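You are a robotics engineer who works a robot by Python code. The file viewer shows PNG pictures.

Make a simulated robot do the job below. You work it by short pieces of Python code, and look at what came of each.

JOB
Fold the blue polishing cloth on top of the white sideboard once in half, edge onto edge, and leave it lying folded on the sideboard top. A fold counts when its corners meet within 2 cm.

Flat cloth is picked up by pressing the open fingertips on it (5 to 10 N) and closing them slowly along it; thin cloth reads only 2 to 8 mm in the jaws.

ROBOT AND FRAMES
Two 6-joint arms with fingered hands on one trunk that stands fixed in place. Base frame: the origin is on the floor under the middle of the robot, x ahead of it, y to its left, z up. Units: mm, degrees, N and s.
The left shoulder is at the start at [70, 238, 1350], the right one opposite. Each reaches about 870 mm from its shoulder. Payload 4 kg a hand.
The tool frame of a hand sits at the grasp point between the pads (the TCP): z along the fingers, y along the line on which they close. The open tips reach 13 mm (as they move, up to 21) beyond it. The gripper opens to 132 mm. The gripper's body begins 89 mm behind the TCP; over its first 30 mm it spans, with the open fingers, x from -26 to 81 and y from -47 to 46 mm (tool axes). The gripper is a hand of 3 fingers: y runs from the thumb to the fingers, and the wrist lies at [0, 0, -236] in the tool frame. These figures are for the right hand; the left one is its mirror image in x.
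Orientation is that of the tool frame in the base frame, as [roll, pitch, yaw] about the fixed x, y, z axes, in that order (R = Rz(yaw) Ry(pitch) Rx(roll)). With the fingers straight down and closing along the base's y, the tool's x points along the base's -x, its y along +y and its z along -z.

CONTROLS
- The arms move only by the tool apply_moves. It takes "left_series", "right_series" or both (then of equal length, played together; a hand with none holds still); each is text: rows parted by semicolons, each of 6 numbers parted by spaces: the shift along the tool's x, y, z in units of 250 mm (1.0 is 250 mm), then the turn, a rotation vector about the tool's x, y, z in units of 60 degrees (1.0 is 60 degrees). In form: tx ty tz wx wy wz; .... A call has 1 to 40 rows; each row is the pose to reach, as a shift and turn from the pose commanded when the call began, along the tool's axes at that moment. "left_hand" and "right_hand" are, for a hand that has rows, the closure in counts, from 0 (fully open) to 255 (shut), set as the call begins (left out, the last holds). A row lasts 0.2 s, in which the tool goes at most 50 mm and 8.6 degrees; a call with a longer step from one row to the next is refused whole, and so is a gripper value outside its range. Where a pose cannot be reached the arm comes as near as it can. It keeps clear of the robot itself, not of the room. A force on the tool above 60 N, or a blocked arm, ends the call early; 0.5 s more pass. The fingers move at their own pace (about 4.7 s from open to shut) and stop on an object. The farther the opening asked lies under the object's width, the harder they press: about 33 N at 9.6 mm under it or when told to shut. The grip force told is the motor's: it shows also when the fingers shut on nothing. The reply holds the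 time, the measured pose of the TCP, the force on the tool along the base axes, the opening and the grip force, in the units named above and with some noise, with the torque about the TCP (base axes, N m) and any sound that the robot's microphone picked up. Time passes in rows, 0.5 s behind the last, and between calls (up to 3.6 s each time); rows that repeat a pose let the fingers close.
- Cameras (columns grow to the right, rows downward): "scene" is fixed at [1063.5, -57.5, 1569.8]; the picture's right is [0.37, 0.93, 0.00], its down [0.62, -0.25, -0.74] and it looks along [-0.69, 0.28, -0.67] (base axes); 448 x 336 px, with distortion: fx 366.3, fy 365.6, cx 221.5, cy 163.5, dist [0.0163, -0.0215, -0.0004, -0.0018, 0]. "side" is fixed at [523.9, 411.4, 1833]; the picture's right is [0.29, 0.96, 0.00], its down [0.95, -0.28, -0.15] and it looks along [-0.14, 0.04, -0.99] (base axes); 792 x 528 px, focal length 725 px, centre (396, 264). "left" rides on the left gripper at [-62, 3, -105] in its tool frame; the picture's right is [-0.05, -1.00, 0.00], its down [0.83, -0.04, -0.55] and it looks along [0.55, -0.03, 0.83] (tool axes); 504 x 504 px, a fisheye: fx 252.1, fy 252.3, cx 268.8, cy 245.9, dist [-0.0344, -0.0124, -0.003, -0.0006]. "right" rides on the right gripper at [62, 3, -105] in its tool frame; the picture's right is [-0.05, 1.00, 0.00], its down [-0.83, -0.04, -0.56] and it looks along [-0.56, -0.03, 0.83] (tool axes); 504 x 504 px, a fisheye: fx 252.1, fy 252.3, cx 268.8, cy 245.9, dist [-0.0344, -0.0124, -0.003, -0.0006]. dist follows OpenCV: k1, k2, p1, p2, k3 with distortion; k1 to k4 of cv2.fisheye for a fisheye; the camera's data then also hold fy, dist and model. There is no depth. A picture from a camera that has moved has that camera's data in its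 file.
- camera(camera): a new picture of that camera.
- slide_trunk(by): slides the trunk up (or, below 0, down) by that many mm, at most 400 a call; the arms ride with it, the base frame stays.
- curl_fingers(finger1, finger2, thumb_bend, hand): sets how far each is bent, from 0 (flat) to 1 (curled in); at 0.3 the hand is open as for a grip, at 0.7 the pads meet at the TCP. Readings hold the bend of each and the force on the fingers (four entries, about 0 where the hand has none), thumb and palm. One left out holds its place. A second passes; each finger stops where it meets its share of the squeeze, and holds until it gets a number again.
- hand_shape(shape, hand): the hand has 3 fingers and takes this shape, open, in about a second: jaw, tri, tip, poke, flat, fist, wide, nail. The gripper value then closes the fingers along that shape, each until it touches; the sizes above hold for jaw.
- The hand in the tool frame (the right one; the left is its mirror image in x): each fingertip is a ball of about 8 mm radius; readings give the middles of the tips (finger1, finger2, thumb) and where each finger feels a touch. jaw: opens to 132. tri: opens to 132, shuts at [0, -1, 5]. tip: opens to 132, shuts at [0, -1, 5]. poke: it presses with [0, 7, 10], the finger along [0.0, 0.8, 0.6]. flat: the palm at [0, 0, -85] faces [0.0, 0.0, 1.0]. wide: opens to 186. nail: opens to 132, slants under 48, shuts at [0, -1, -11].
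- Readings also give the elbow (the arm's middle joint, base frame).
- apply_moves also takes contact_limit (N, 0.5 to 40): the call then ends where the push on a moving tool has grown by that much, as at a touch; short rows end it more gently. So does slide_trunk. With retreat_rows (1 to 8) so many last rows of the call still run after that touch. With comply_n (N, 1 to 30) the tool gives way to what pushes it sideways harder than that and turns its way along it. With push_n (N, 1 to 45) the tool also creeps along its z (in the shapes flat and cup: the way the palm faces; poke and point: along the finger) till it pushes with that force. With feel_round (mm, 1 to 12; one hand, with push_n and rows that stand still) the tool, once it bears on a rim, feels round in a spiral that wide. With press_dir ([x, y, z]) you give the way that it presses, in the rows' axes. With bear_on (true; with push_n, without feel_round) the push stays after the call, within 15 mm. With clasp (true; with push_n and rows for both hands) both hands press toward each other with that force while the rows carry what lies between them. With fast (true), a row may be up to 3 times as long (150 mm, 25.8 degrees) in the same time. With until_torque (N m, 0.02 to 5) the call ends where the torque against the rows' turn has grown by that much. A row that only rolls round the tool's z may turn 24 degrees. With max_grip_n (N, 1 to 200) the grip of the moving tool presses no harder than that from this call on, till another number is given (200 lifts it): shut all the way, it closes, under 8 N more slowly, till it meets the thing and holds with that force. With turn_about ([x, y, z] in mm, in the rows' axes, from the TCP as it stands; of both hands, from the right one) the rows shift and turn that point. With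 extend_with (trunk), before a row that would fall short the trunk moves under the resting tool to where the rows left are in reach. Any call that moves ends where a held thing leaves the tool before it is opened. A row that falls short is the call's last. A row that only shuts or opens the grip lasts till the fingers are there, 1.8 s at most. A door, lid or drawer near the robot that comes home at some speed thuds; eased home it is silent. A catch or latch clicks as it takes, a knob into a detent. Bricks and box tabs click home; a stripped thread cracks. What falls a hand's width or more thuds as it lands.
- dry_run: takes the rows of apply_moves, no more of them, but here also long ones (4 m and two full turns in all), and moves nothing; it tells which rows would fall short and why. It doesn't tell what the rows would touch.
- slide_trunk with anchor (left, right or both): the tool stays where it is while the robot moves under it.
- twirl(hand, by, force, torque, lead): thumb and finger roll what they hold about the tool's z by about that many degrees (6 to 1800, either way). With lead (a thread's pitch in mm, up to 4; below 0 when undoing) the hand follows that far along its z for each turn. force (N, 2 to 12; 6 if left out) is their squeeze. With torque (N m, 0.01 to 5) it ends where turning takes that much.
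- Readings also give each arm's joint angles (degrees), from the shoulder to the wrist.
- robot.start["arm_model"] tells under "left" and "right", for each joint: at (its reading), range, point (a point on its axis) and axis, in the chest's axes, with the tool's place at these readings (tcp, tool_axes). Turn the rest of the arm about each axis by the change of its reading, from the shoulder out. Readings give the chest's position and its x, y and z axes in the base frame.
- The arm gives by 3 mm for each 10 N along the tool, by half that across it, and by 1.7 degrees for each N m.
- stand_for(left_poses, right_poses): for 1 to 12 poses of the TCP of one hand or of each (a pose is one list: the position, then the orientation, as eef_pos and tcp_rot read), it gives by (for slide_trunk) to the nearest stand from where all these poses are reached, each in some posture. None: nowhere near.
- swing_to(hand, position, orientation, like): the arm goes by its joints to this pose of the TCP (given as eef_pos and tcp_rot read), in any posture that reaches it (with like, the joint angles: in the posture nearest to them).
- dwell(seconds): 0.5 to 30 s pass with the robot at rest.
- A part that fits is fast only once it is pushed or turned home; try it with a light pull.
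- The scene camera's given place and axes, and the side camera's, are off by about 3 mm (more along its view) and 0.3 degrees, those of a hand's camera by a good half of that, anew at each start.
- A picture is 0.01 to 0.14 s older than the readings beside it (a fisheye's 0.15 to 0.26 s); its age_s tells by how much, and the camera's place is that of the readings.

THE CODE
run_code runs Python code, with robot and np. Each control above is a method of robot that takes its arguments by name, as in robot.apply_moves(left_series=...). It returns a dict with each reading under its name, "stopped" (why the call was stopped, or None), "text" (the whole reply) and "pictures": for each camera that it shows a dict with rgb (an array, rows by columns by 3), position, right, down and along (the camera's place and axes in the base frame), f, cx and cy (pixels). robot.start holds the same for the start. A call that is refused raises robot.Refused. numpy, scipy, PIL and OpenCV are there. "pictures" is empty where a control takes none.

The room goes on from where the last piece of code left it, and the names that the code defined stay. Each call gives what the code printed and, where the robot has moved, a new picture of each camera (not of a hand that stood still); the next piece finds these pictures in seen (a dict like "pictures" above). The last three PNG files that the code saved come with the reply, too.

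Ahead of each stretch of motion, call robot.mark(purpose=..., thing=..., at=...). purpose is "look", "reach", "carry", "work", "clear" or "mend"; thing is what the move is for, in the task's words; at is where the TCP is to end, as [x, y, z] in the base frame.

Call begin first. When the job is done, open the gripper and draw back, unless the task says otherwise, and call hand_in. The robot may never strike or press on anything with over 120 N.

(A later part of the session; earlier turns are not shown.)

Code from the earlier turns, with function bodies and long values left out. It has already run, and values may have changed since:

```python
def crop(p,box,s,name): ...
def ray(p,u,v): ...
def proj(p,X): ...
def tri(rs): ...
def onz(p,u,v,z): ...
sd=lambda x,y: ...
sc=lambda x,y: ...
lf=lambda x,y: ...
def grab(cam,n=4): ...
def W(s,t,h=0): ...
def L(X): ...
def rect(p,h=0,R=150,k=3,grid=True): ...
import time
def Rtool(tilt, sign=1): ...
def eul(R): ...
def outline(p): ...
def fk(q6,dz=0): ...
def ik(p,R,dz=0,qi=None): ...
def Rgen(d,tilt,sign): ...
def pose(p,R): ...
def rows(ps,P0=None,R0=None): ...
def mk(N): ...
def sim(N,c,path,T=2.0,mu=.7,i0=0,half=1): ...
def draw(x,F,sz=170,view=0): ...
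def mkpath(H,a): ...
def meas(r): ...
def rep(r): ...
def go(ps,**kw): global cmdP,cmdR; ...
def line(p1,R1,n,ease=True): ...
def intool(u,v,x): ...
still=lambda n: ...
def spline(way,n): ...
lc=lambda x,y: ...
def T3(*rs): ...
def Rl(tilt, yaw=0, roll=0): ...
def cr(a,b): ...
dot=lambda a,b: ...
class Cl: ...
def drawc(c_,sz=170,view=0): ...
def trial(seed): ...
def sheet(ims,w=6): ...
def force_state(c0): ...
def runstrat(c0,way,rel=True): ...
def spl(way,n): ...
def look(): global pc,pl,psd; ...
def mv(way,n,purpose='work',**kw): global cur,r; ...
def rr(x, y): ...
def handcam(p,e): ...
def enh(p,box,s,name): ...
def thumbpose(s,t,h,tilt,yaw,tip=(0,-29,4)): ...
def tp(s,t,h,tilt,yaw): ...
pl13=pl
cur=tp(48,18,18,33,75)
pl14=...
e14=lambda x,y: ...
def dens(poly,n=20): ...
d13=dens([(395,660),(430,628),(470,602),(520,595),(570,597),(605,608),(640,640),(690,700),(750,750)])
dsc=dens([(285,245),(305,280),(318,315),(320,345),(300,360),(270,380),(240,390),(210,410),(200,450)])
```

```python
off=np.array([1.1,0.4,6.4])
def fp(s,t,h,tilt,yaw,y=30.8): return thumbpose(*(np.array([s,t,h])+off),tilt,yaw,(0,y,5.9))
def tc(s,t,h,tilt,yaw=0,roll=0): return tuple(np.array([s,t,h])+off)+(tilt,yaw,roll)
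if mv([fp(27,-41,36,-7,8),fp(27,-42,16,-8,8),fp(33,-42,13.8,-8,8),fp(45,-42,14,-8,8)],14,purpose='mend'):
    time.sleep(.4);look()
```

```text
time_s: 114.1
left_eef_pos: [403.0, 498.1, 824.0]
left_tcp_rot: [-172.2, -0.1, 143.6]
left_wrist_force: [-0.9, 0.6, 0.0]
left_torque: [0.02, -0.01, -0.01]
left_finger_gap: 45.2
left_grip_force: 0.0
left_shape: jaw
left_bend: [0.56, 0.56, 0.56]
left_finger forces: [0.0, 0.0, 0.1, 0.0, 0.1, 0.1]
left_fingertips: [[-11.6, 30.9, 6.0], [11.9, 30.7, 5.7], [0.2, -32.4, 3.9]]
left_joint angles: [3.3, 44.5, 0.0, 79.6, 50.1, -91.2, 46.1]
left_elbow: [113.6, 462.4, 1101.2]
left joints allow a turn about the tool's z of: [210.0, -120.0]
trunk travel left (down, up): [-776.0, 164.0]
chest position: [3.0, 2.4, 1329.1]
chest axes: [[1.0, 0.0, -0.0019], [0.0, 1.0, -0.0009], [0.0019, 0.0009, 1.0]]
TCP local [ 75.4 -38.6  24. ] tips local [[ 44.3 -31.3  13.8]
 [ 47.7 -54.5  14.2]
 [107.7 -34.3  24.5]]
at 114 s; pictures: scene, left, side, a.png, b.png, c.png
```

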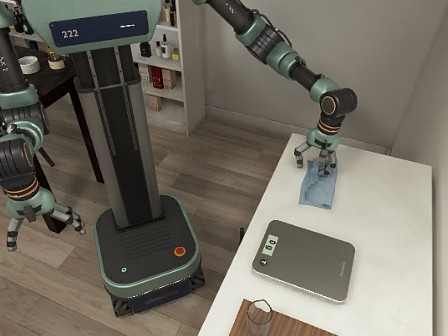

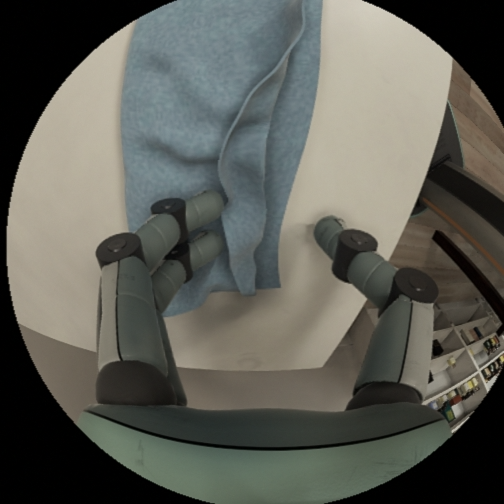

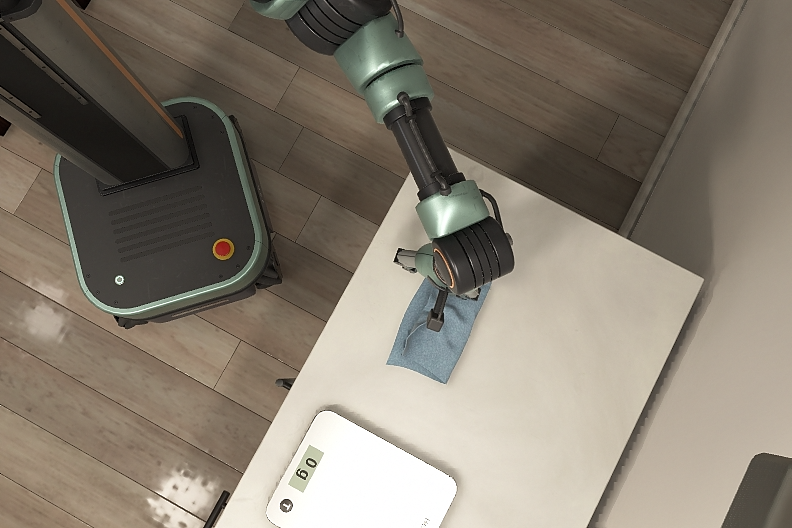

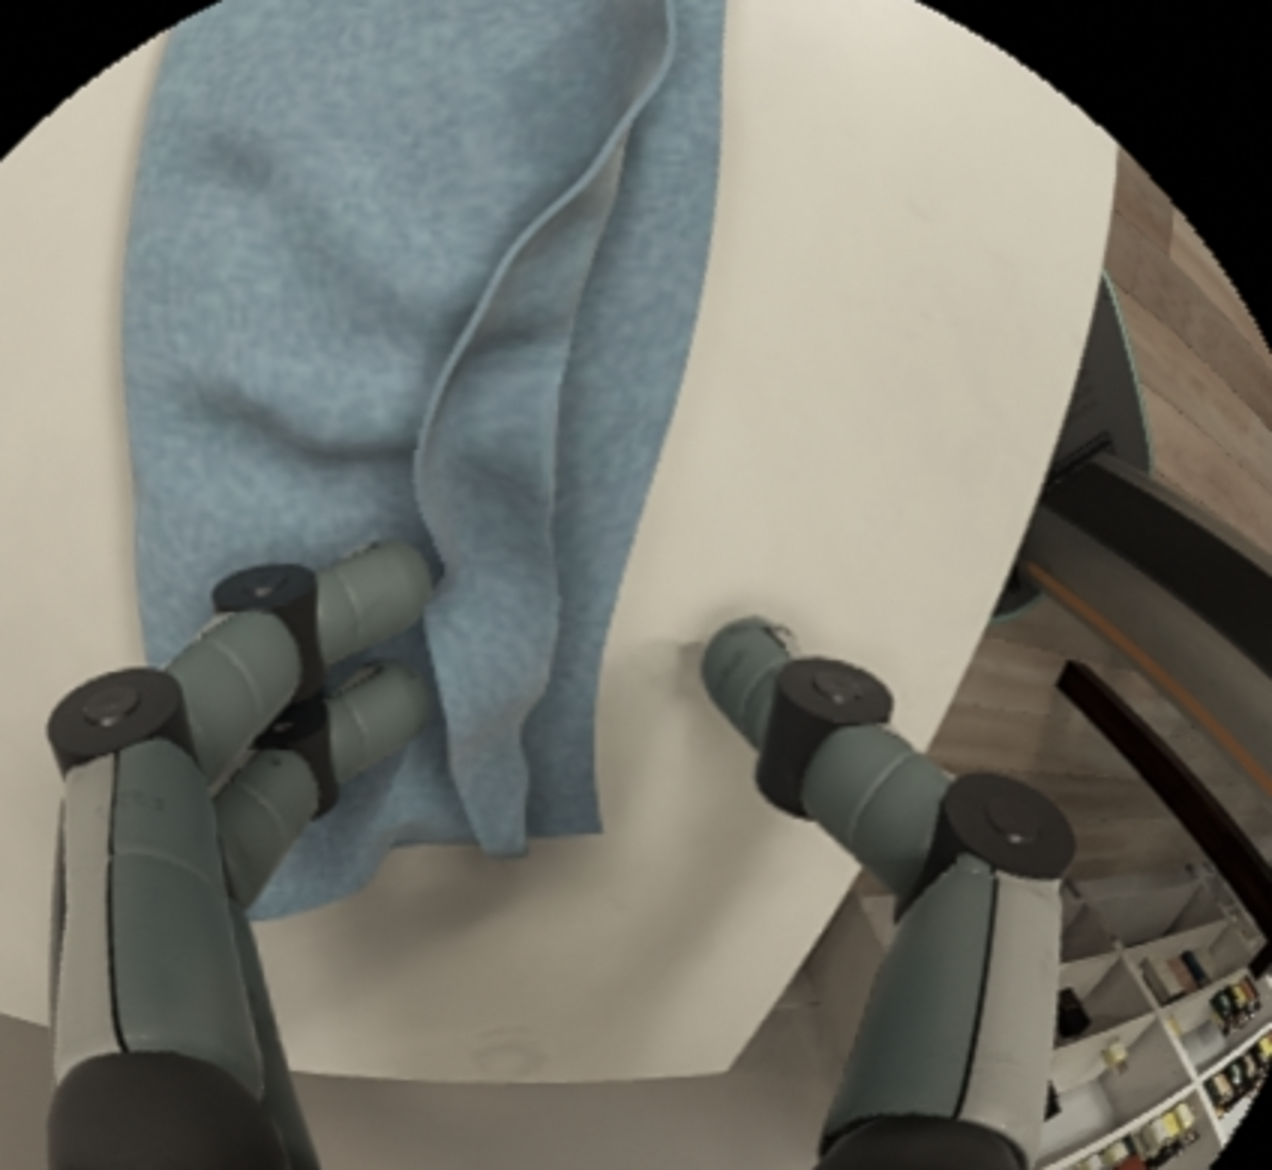

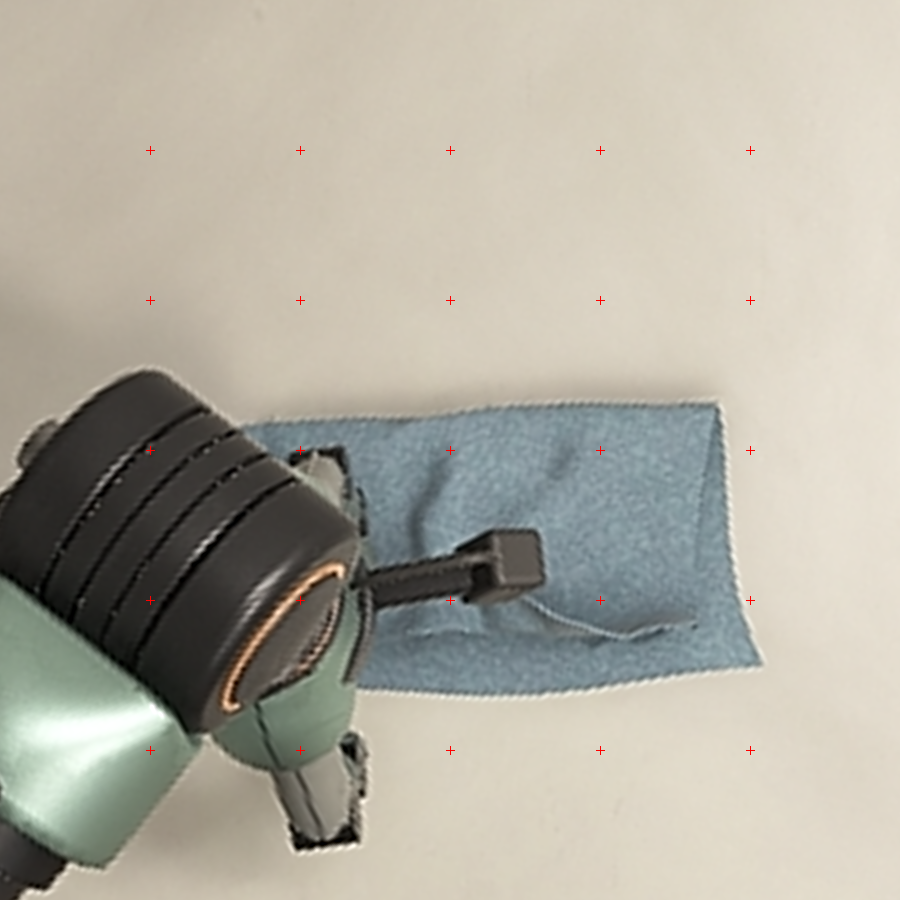

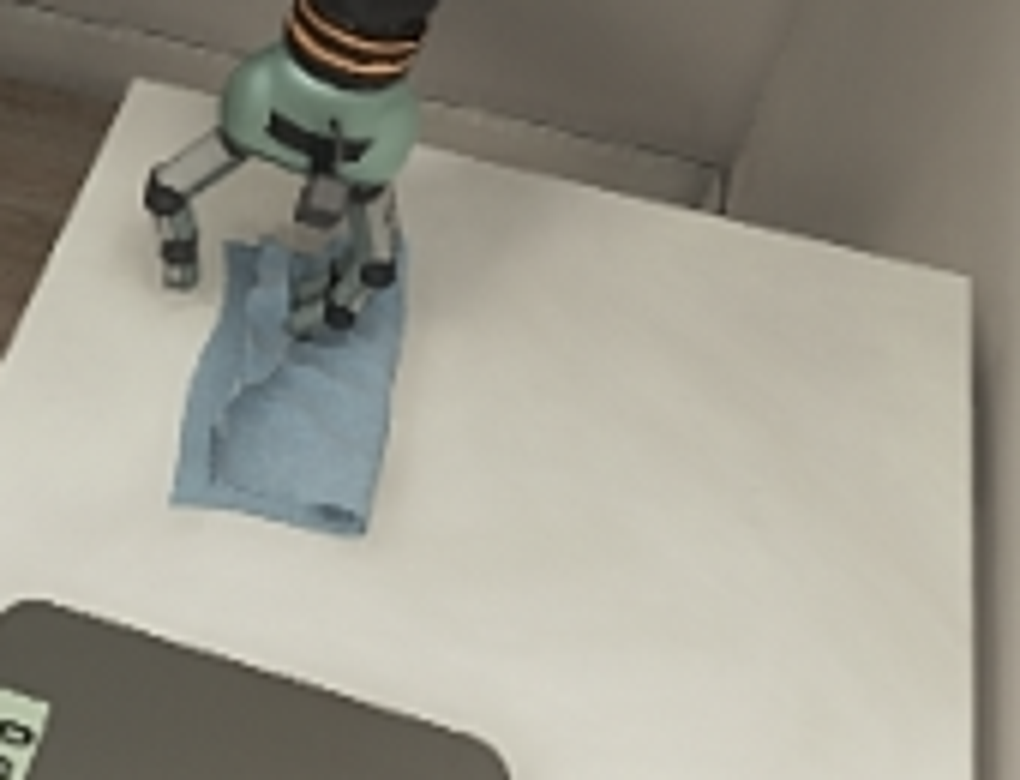

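```python
if mv([fp(48,-42,21,-8,8),fp(54,-42,26,-8,8),fp(61,-42,23,-8,8)],8,purpose='mend'):
    time.sleep(.4);look()
```

```text
time_s: 116.0
left_eef_pos: [392.8, 487.7, 832.6]
left_tcp_rot: [-172.2, -0.1, 143.6]
left_wrist_force: [0.0, 0.8, 1.0]
left_torque: [0.0, 0.01, 0.03]
left_finger_gap: 45.2
left_grip_force: 0.0
left_shape: jaw
left_bend: [0.56, 0.56, 0.56]
left_finger forces: [0.0, 0.1, 0.1, 0.0, 0.1, 0.0]
left_fingertips: [[-11.6, 30.9, 6.0], [11.9, 30.7, 5.7], [0.2, -32.4, 3.9]]
left_joint angles: [-0.4, 46.7, 0.0, 85.2, 52.6, -91.3, 49.9]
left_elbow: [98.3, 472.1, 1108.8]
left joints allow a turn about the tool's z of: [220.0, -120.0]
trunk travel left (down, up): [-776.0, 164.0]
chest position: [2.9, 2.3, 1329.1]
chest axes: [[1.0, 0.0, -0.0018], [0.0, 1.0, -0.0009], [0.0018, 0.0009, 1.0]]
TCP local [ 90.  -38.6  32.6] tips local [[ 58.9 -31.3  22.4]
 [ 62.3 -54.5  22.8]
 [122.3 -34.3  33.1]]
at 116 s; pictures: scene, left, side, a.png, b.png, c.png
```

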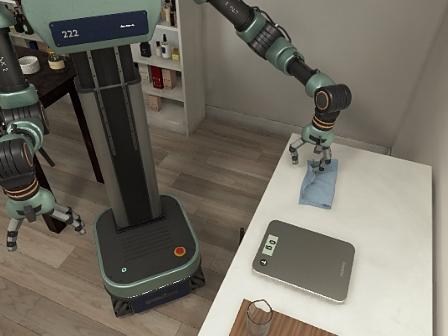

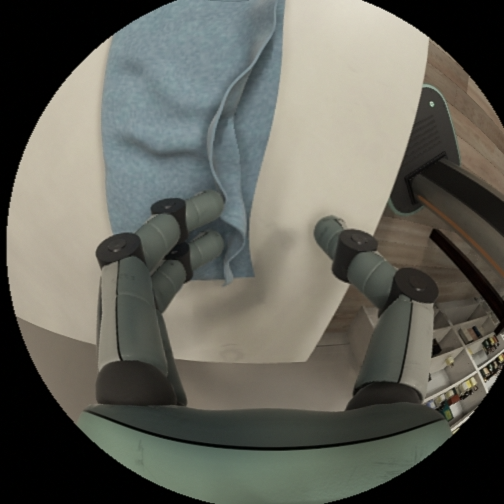

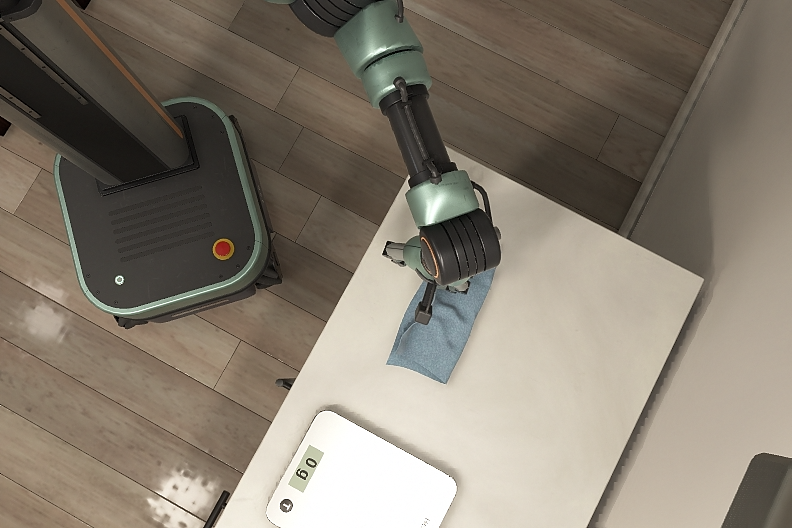

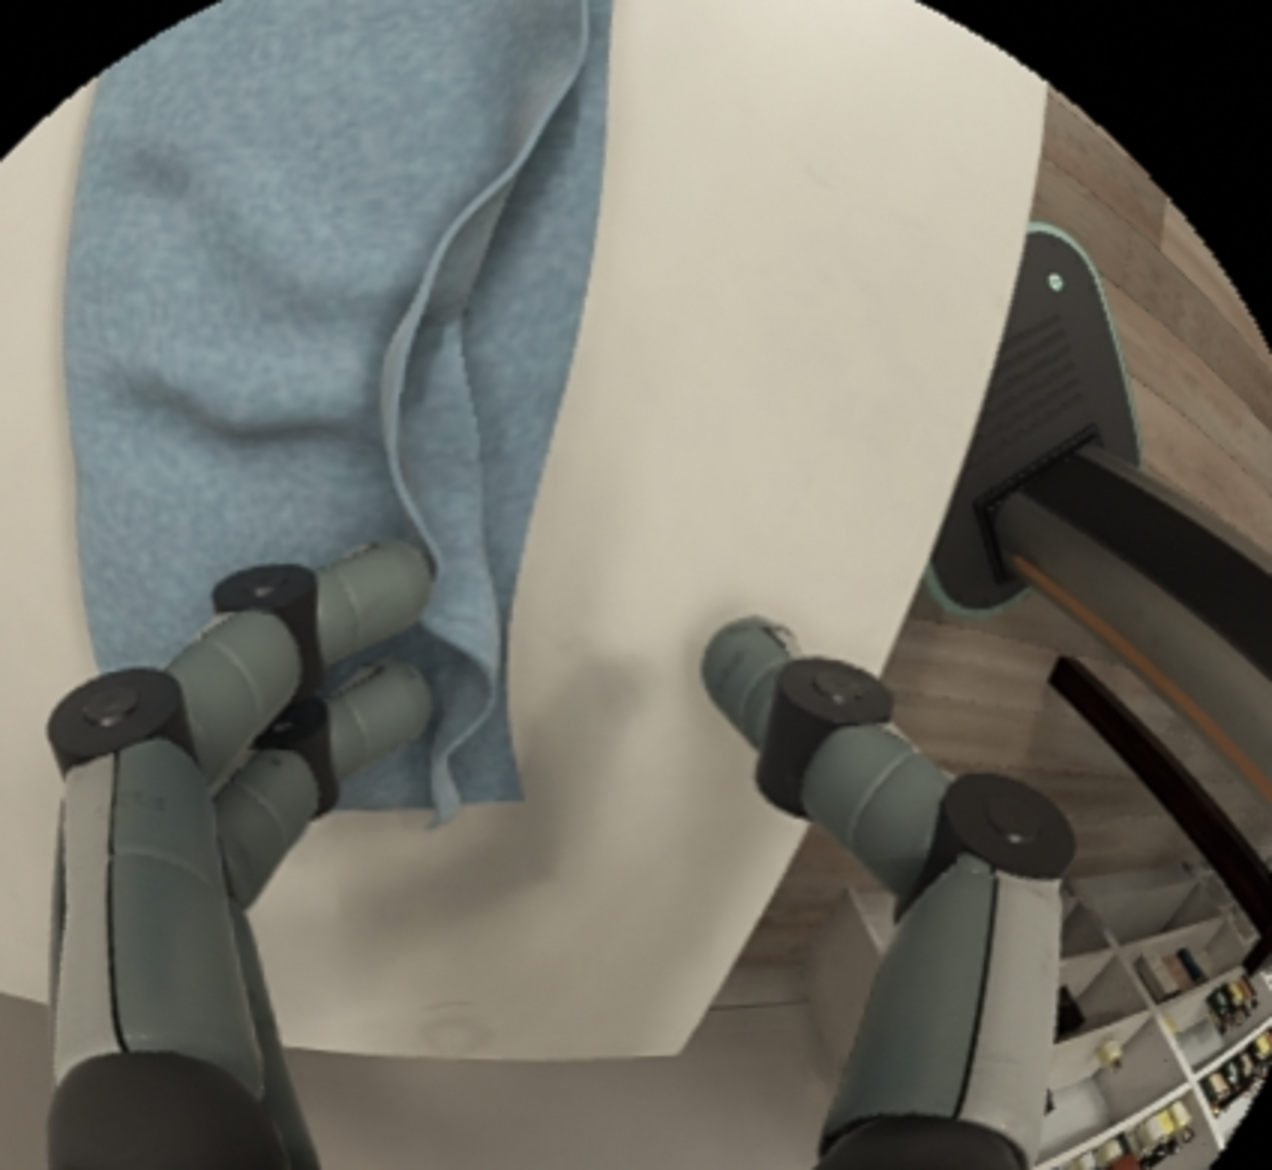

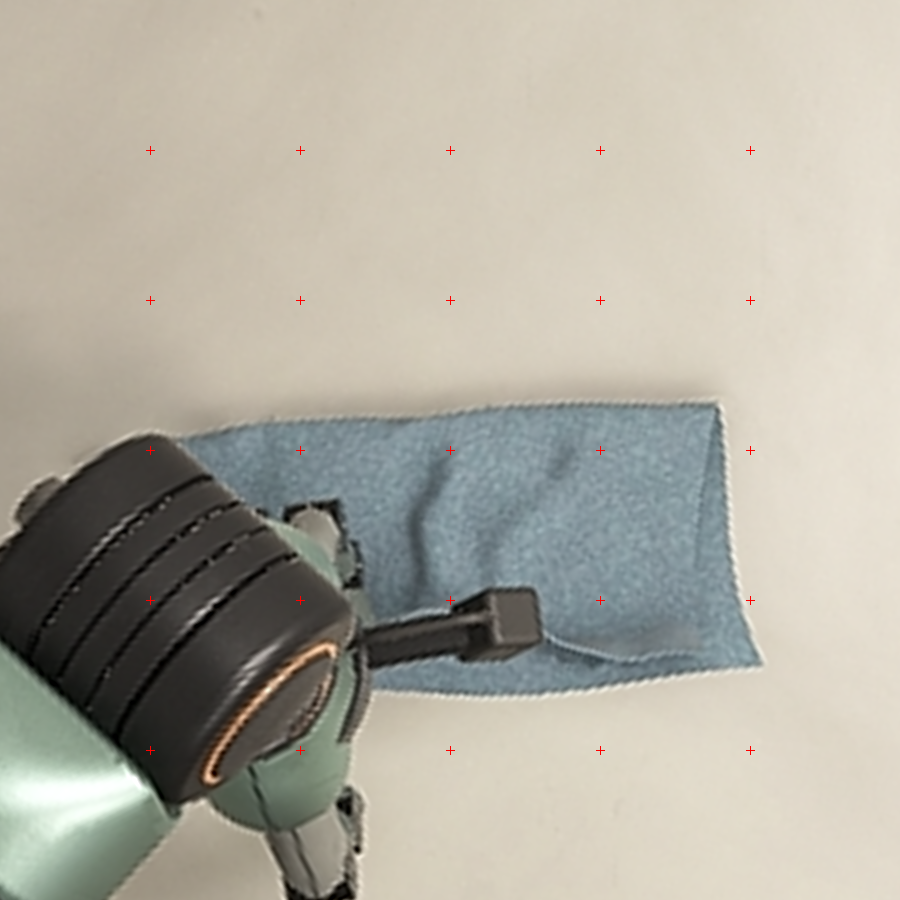

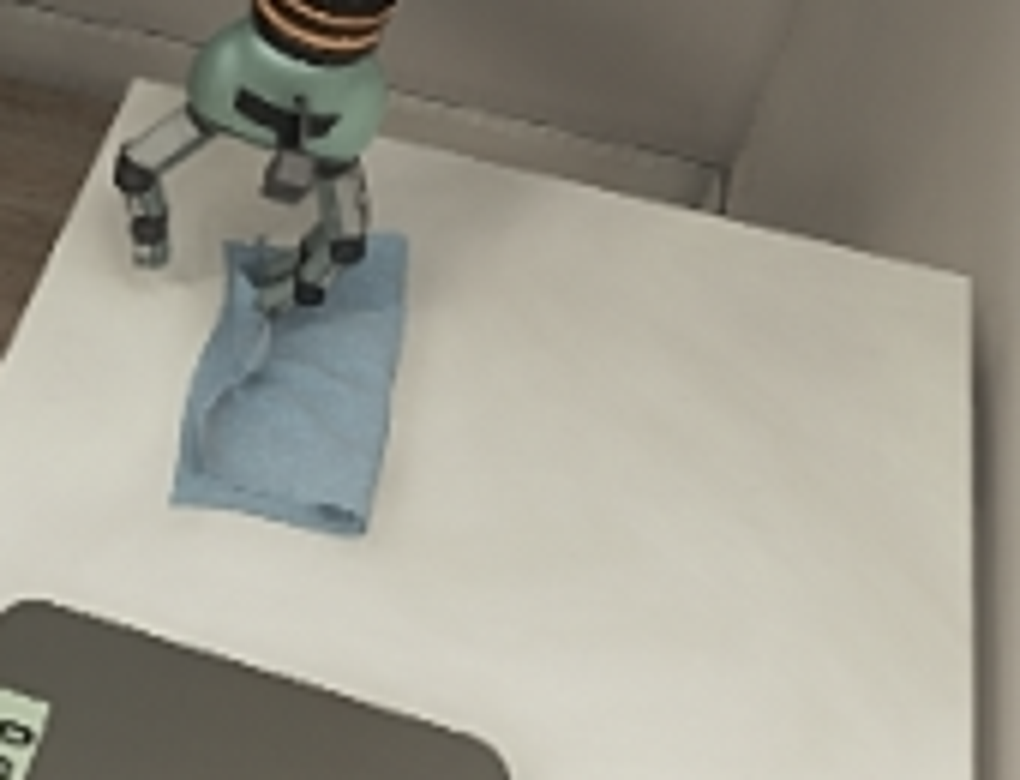

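```python
pl15=pl
if mv([fp(66,-42,32,-7,8),tc(90,-25,60,-2,6),tc(78,40,64,14,2),tc(72,68,54,22,2)],14,purpose='mend',left_hand=198):
    time.sleep(.6);look();pl16=pl
```

```text
time_s: 119.2
left_eef_pos: [480.9, 426.9, 853.0]
left_tcp_rot: [158.0, 0.1, 137.4]
left_wrist_force: [-1.1, 0.8, 0.3]
left_torque: [0.0, 0.01, 0.02]
left_finger_gap: 31.0
left_grip_force: 0.0
left_shape: jaw
left_bend: [0.61, 0.61, 0.6]
left_finger forces: [0.0, 0.0, 0.0, 0.0, 0.0, 0.1]
left_fingertips: [[-11.7, 23.0, 4.5], [12.3, 23.2, 4.5], [0.1, -25.2, 3.4]]
left_joint angles: [0.8, 25.2, 0.0, 101.3, 8.3, -87.1, 51.2]
left_elbow: [104.9, 374.2, 1040.8]
left joints allow a turn about the tool's z of: [220.0, -120.0]
trunk travel left (down, up): [-776.0, 164.0]
chest position: [3.5, -0.0, 1328.3]
chest axes: [[1.0, 0.0, -0.002], [0.0, 1.0, -0.0003], [0.002, 0.0003, 1.0]]
TCP local [71.8 66.9 53. ] tips local [[48.4 77.9 57.5]
 [49.  53.9 57.5]
 [93.9 67.5 40.4]]
at 119 s; pictures: scene, left, side, a.png, b.png, c.png
```

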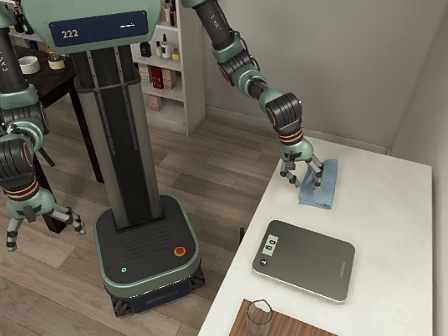

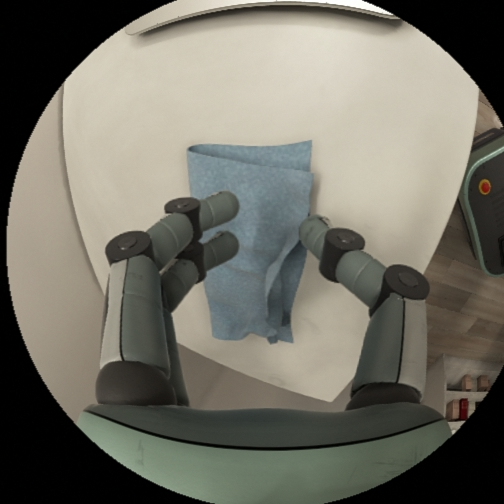

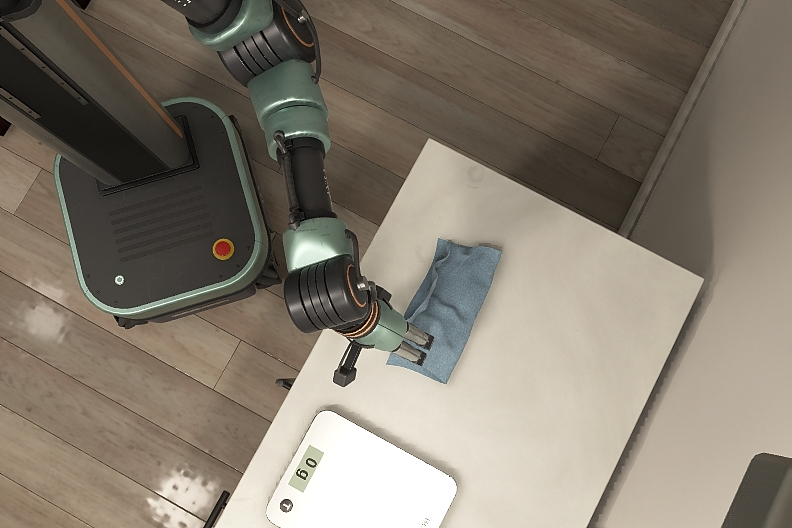

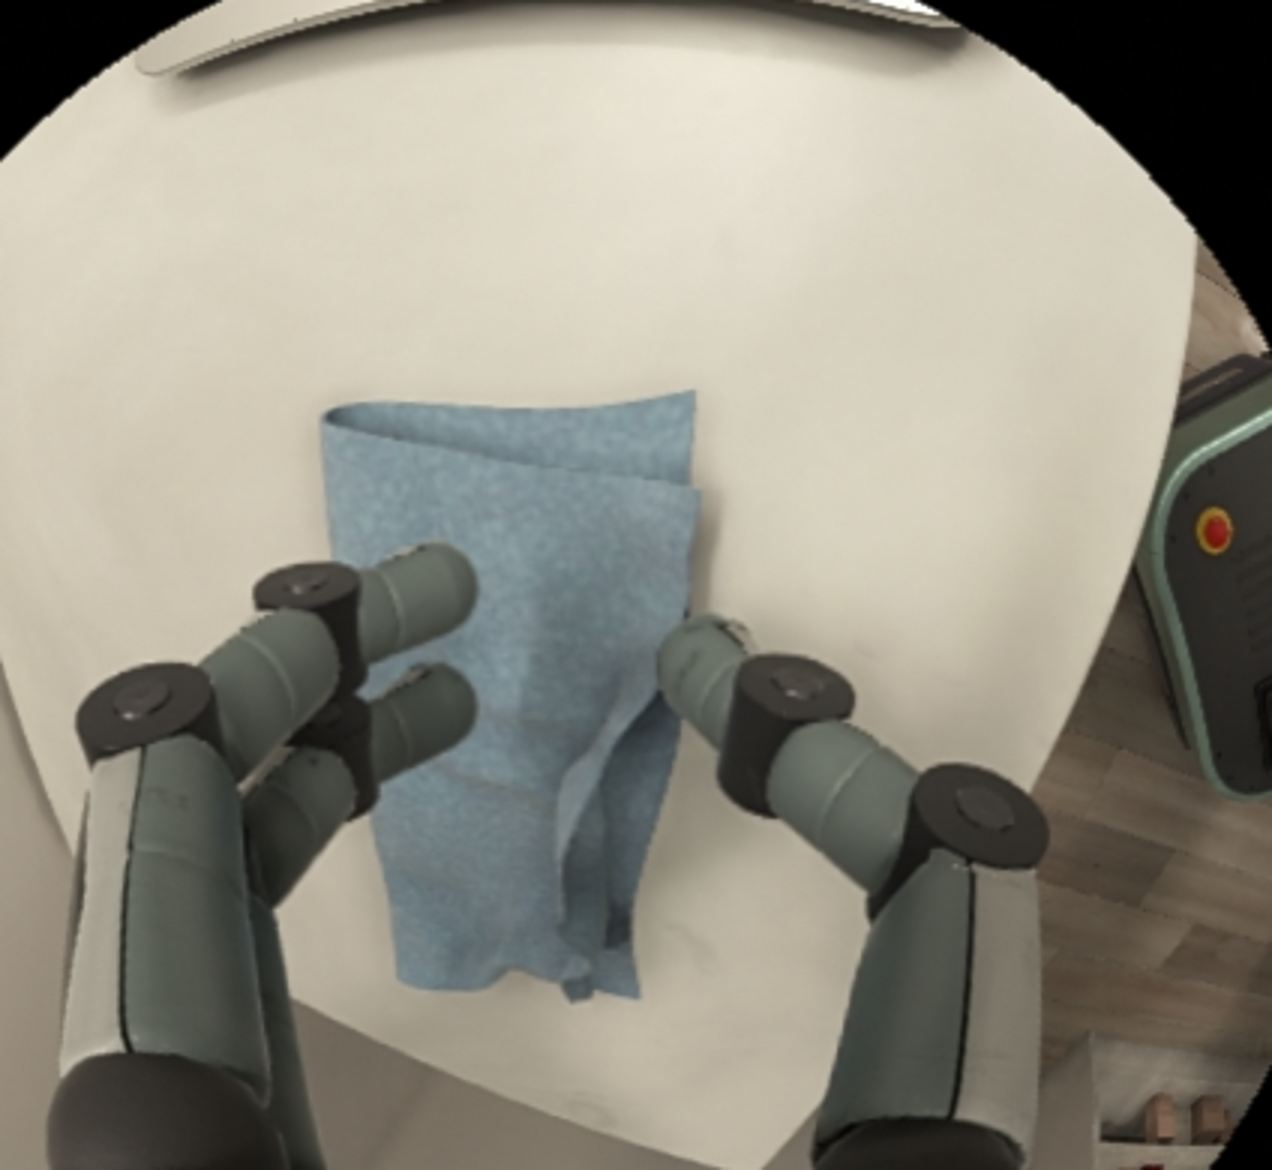

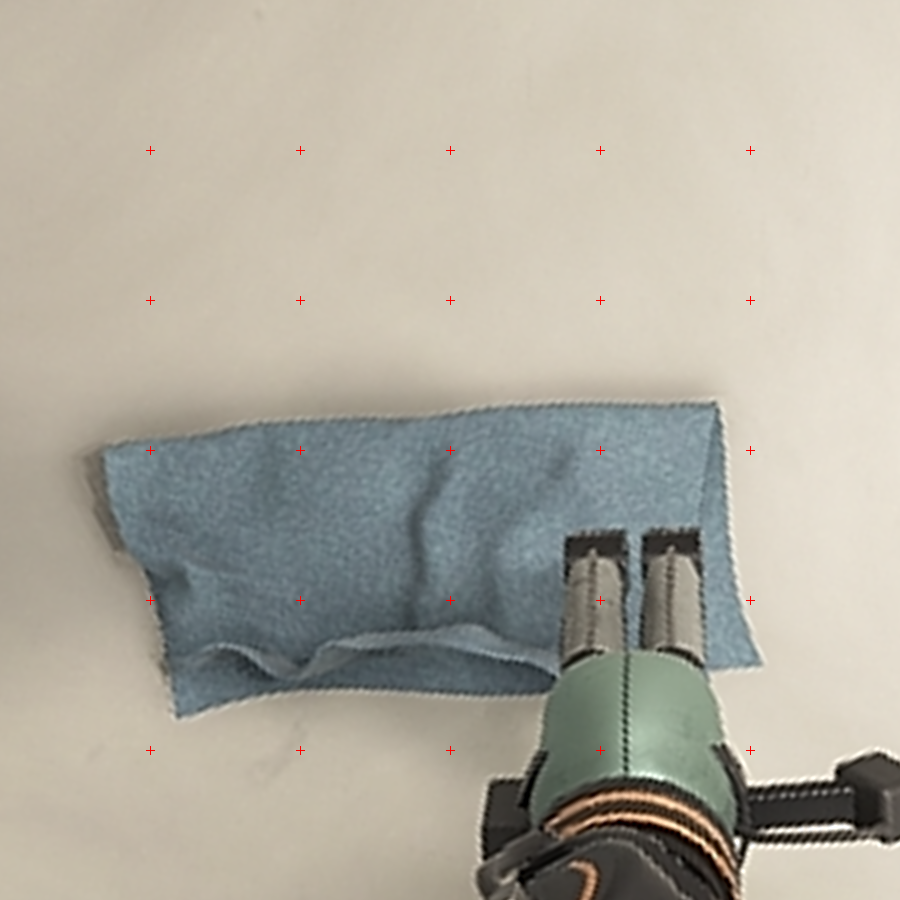

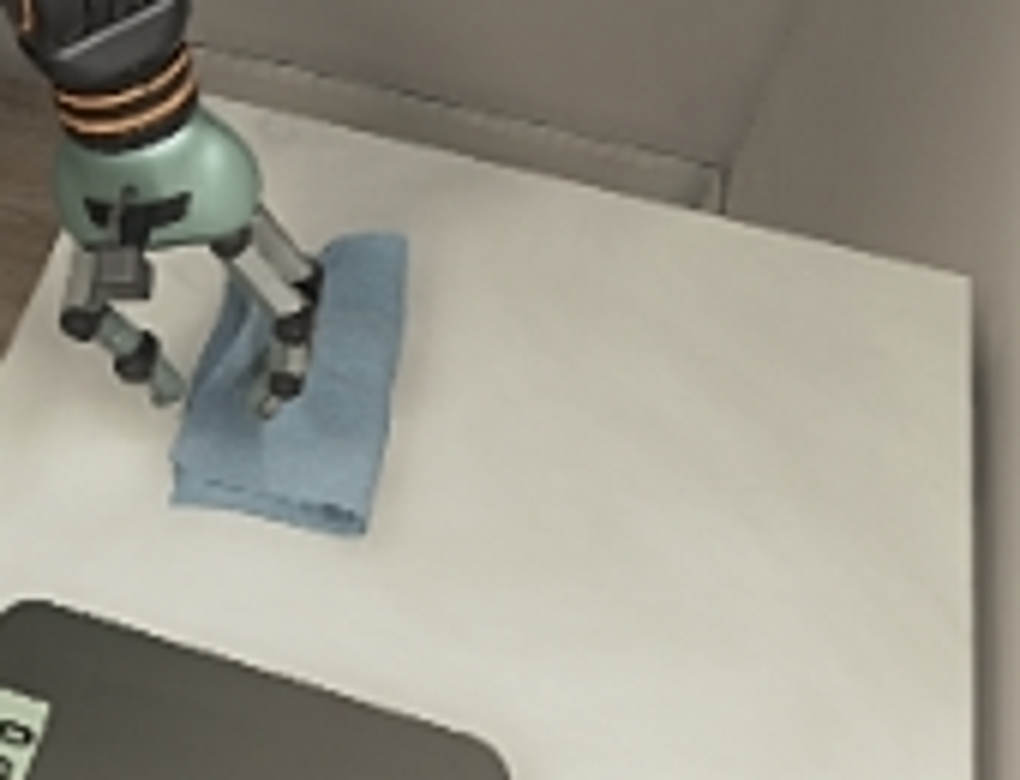

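```python
ps16=psd;pc16=pc
print('D',L(onz(pl16,*lc(696,390),800.5)),'C',[L(onz(pl16,*lc(701,490),800+h)) for h in (3,8)],T3(ray(pl16,*lc(701,490)),ray(pc,*sc(170,459))),T3(ray(pl16,*lc(696,390)),ray(pc,*sc(170,502))))
dl=dens([(690,610),(672,660),(650,700),(620,738),(598,780),(572,830),(562,880)])
for px in [(555,672),(530,660),(505,650),(480,645),(450,645)]:
    print(px,min((T3(rr(*px),ray(pl16,*lc(*d))) for d in dl),key=lambda a:a[1][0]))
enh(grab('left',8),(215,130,335,350),6,'a.png');enh(grab('side',8),(380,230,510,390),7,'b.png')
```

```text
D [ 74.8 106.8   0.5] C [array([79.3, 86.5,  3. ]), array([80.2, 88. ,  8. ])] (array([81.2, 90.3, 16.6]), [0.6, 0.6]) (array([ 75.6, 107.6,   6.9]), [0.6, 0.6])
(555, 672) (array([ 74.6,  33. , -25. ]), [0.0, 0.0])
(530, 660) (array([ 70.8,  22.7, -47.1]), [0.0, 0.0])
(505, 650) (array([ 67.6,  12.4, -64.1]), [0.0, 0.0])
(480, 645) (array([ 65.8,   3.4, -65.7]), [0.0, 0.0])
(450, 645) (array([64.9,  0.9, 11.2]), [0.0, 0.0])
at 119 s; pictures: a.png, b.png
```

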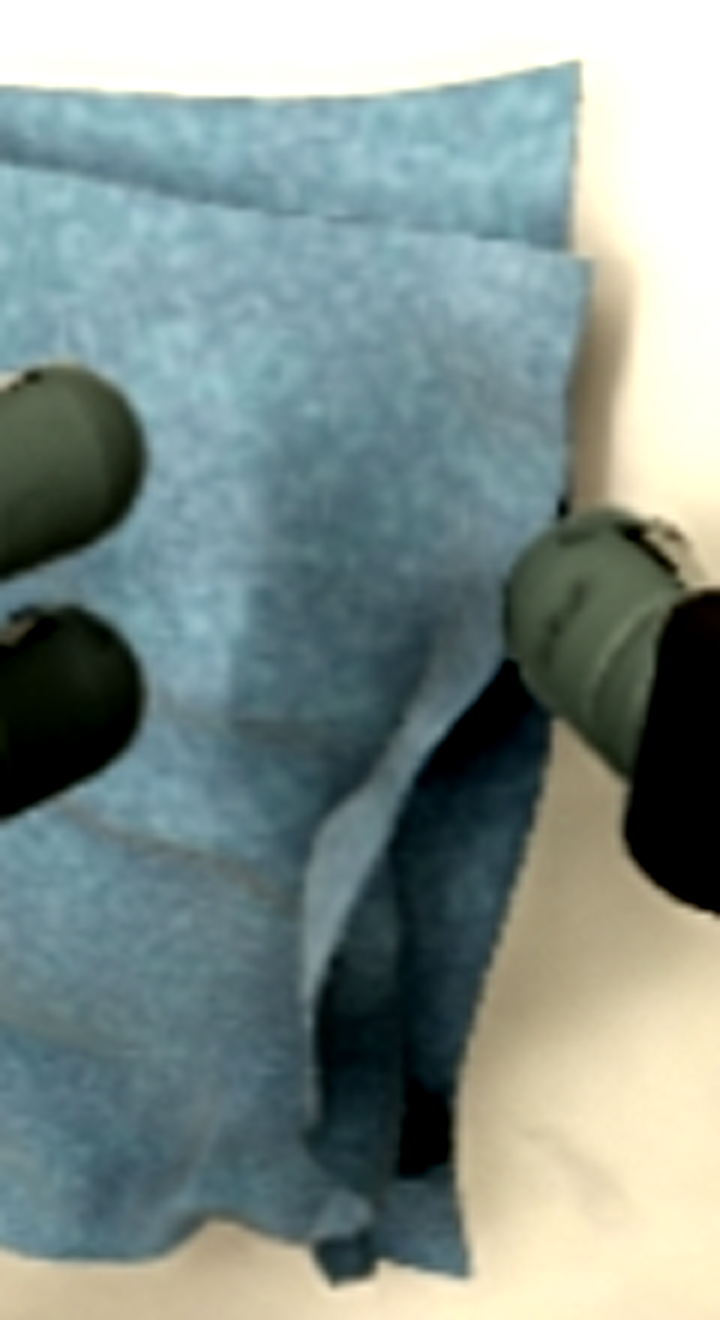

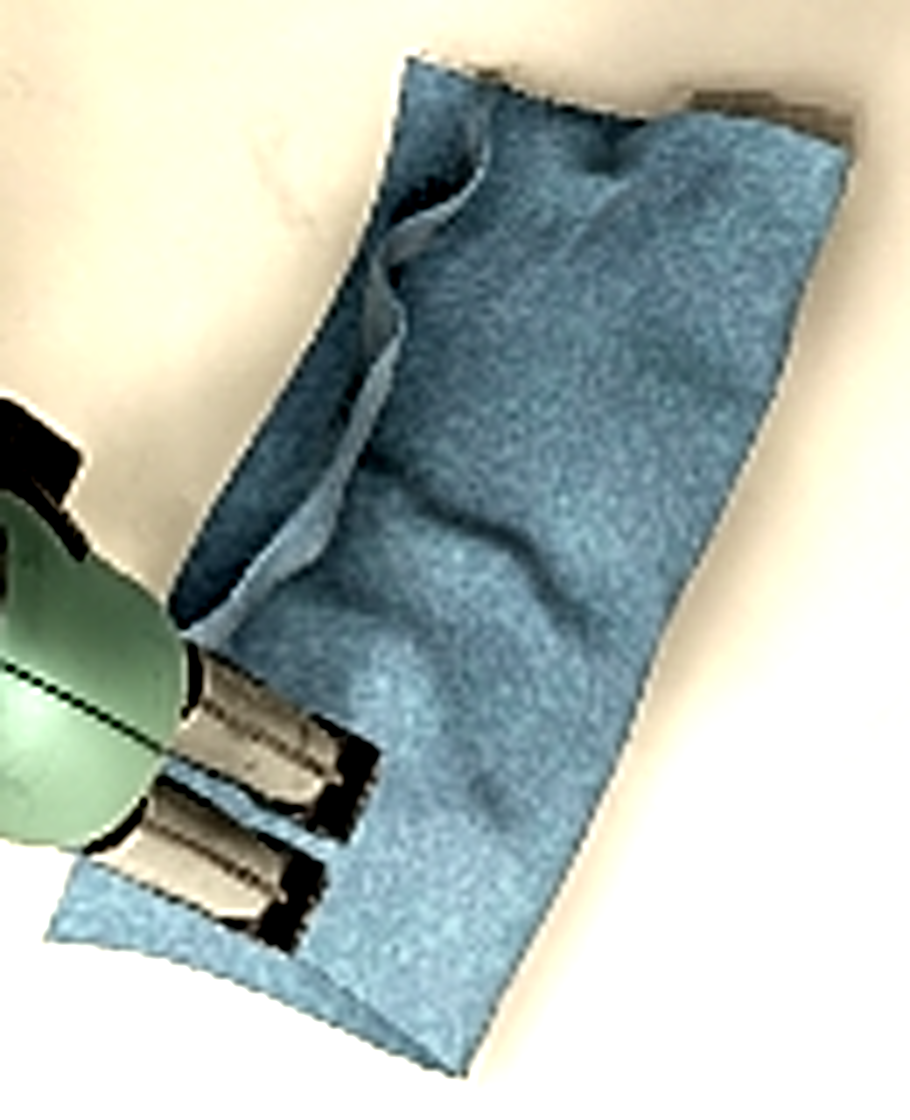

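```python
off=np.array([1.3,1.5,7.4])
def th(s,t,h,tilt,yaw,y=-25.2): return thumbpose(*(np.array([s,t,h])+off),tilt,yaw,(0,y,3.4))
if mv([th(100,42,30,38,3),th(94,31,14,42,4),th(82,32,12.3,42,4),th(75,38,12.5,42,4),th(73,50,13,42,4)],16,purpose='mend'):
    time.sleep(.4);look()
```

```text
time_s: 122.9
left_eef_pos: [478.3, 449.2, 833.3]
left_tcp_rot: [137.9, -0.1, 139.5]
left_wrist_force: [-0.2, -0.5, -0.8]
left_torque: [0.02, 0.02, 0.0]
left_finger_gap: 31.0
left_grip_force: 0.0
left_shape: jaw
left_bend: [0.61, 0.61, 0.6]
left_finger forces: [0.0, 0.0, 0.0, 0.0, 0.0, 0.0]
left_fingertips: [[-11.7, 23.0, 4.5], [12.3, 23.2, 4.5], [0.1, -25.2, 3.4]]
left_joint angles: [-7.9, 18.3, 0.0, 101.1, -17.1, -68.4, 59.0]
left_elbow: [58.3, 337.0, 1024.2]
left joints allow a turn about the tool's z of: [230.0, -110.0]
trunk travel left (down, up): [-776.0, 164.0]
chest position: [3.2, 0.1, 1328.3]
chest axes: [[1.0, 0.0, -0.0017], [0.0, 1.0, -0.0004], [0.0017, 0.0004, 1.0]]
TCP local [57.7 49.4 33.3] tips local [[36.9 59.8 45.4]
 [38.3 35.8 45.5]
 [74.1 50.4 13.9]]
at 123 s; pictures: scene, left, side, a.png, b.png, c.png
```

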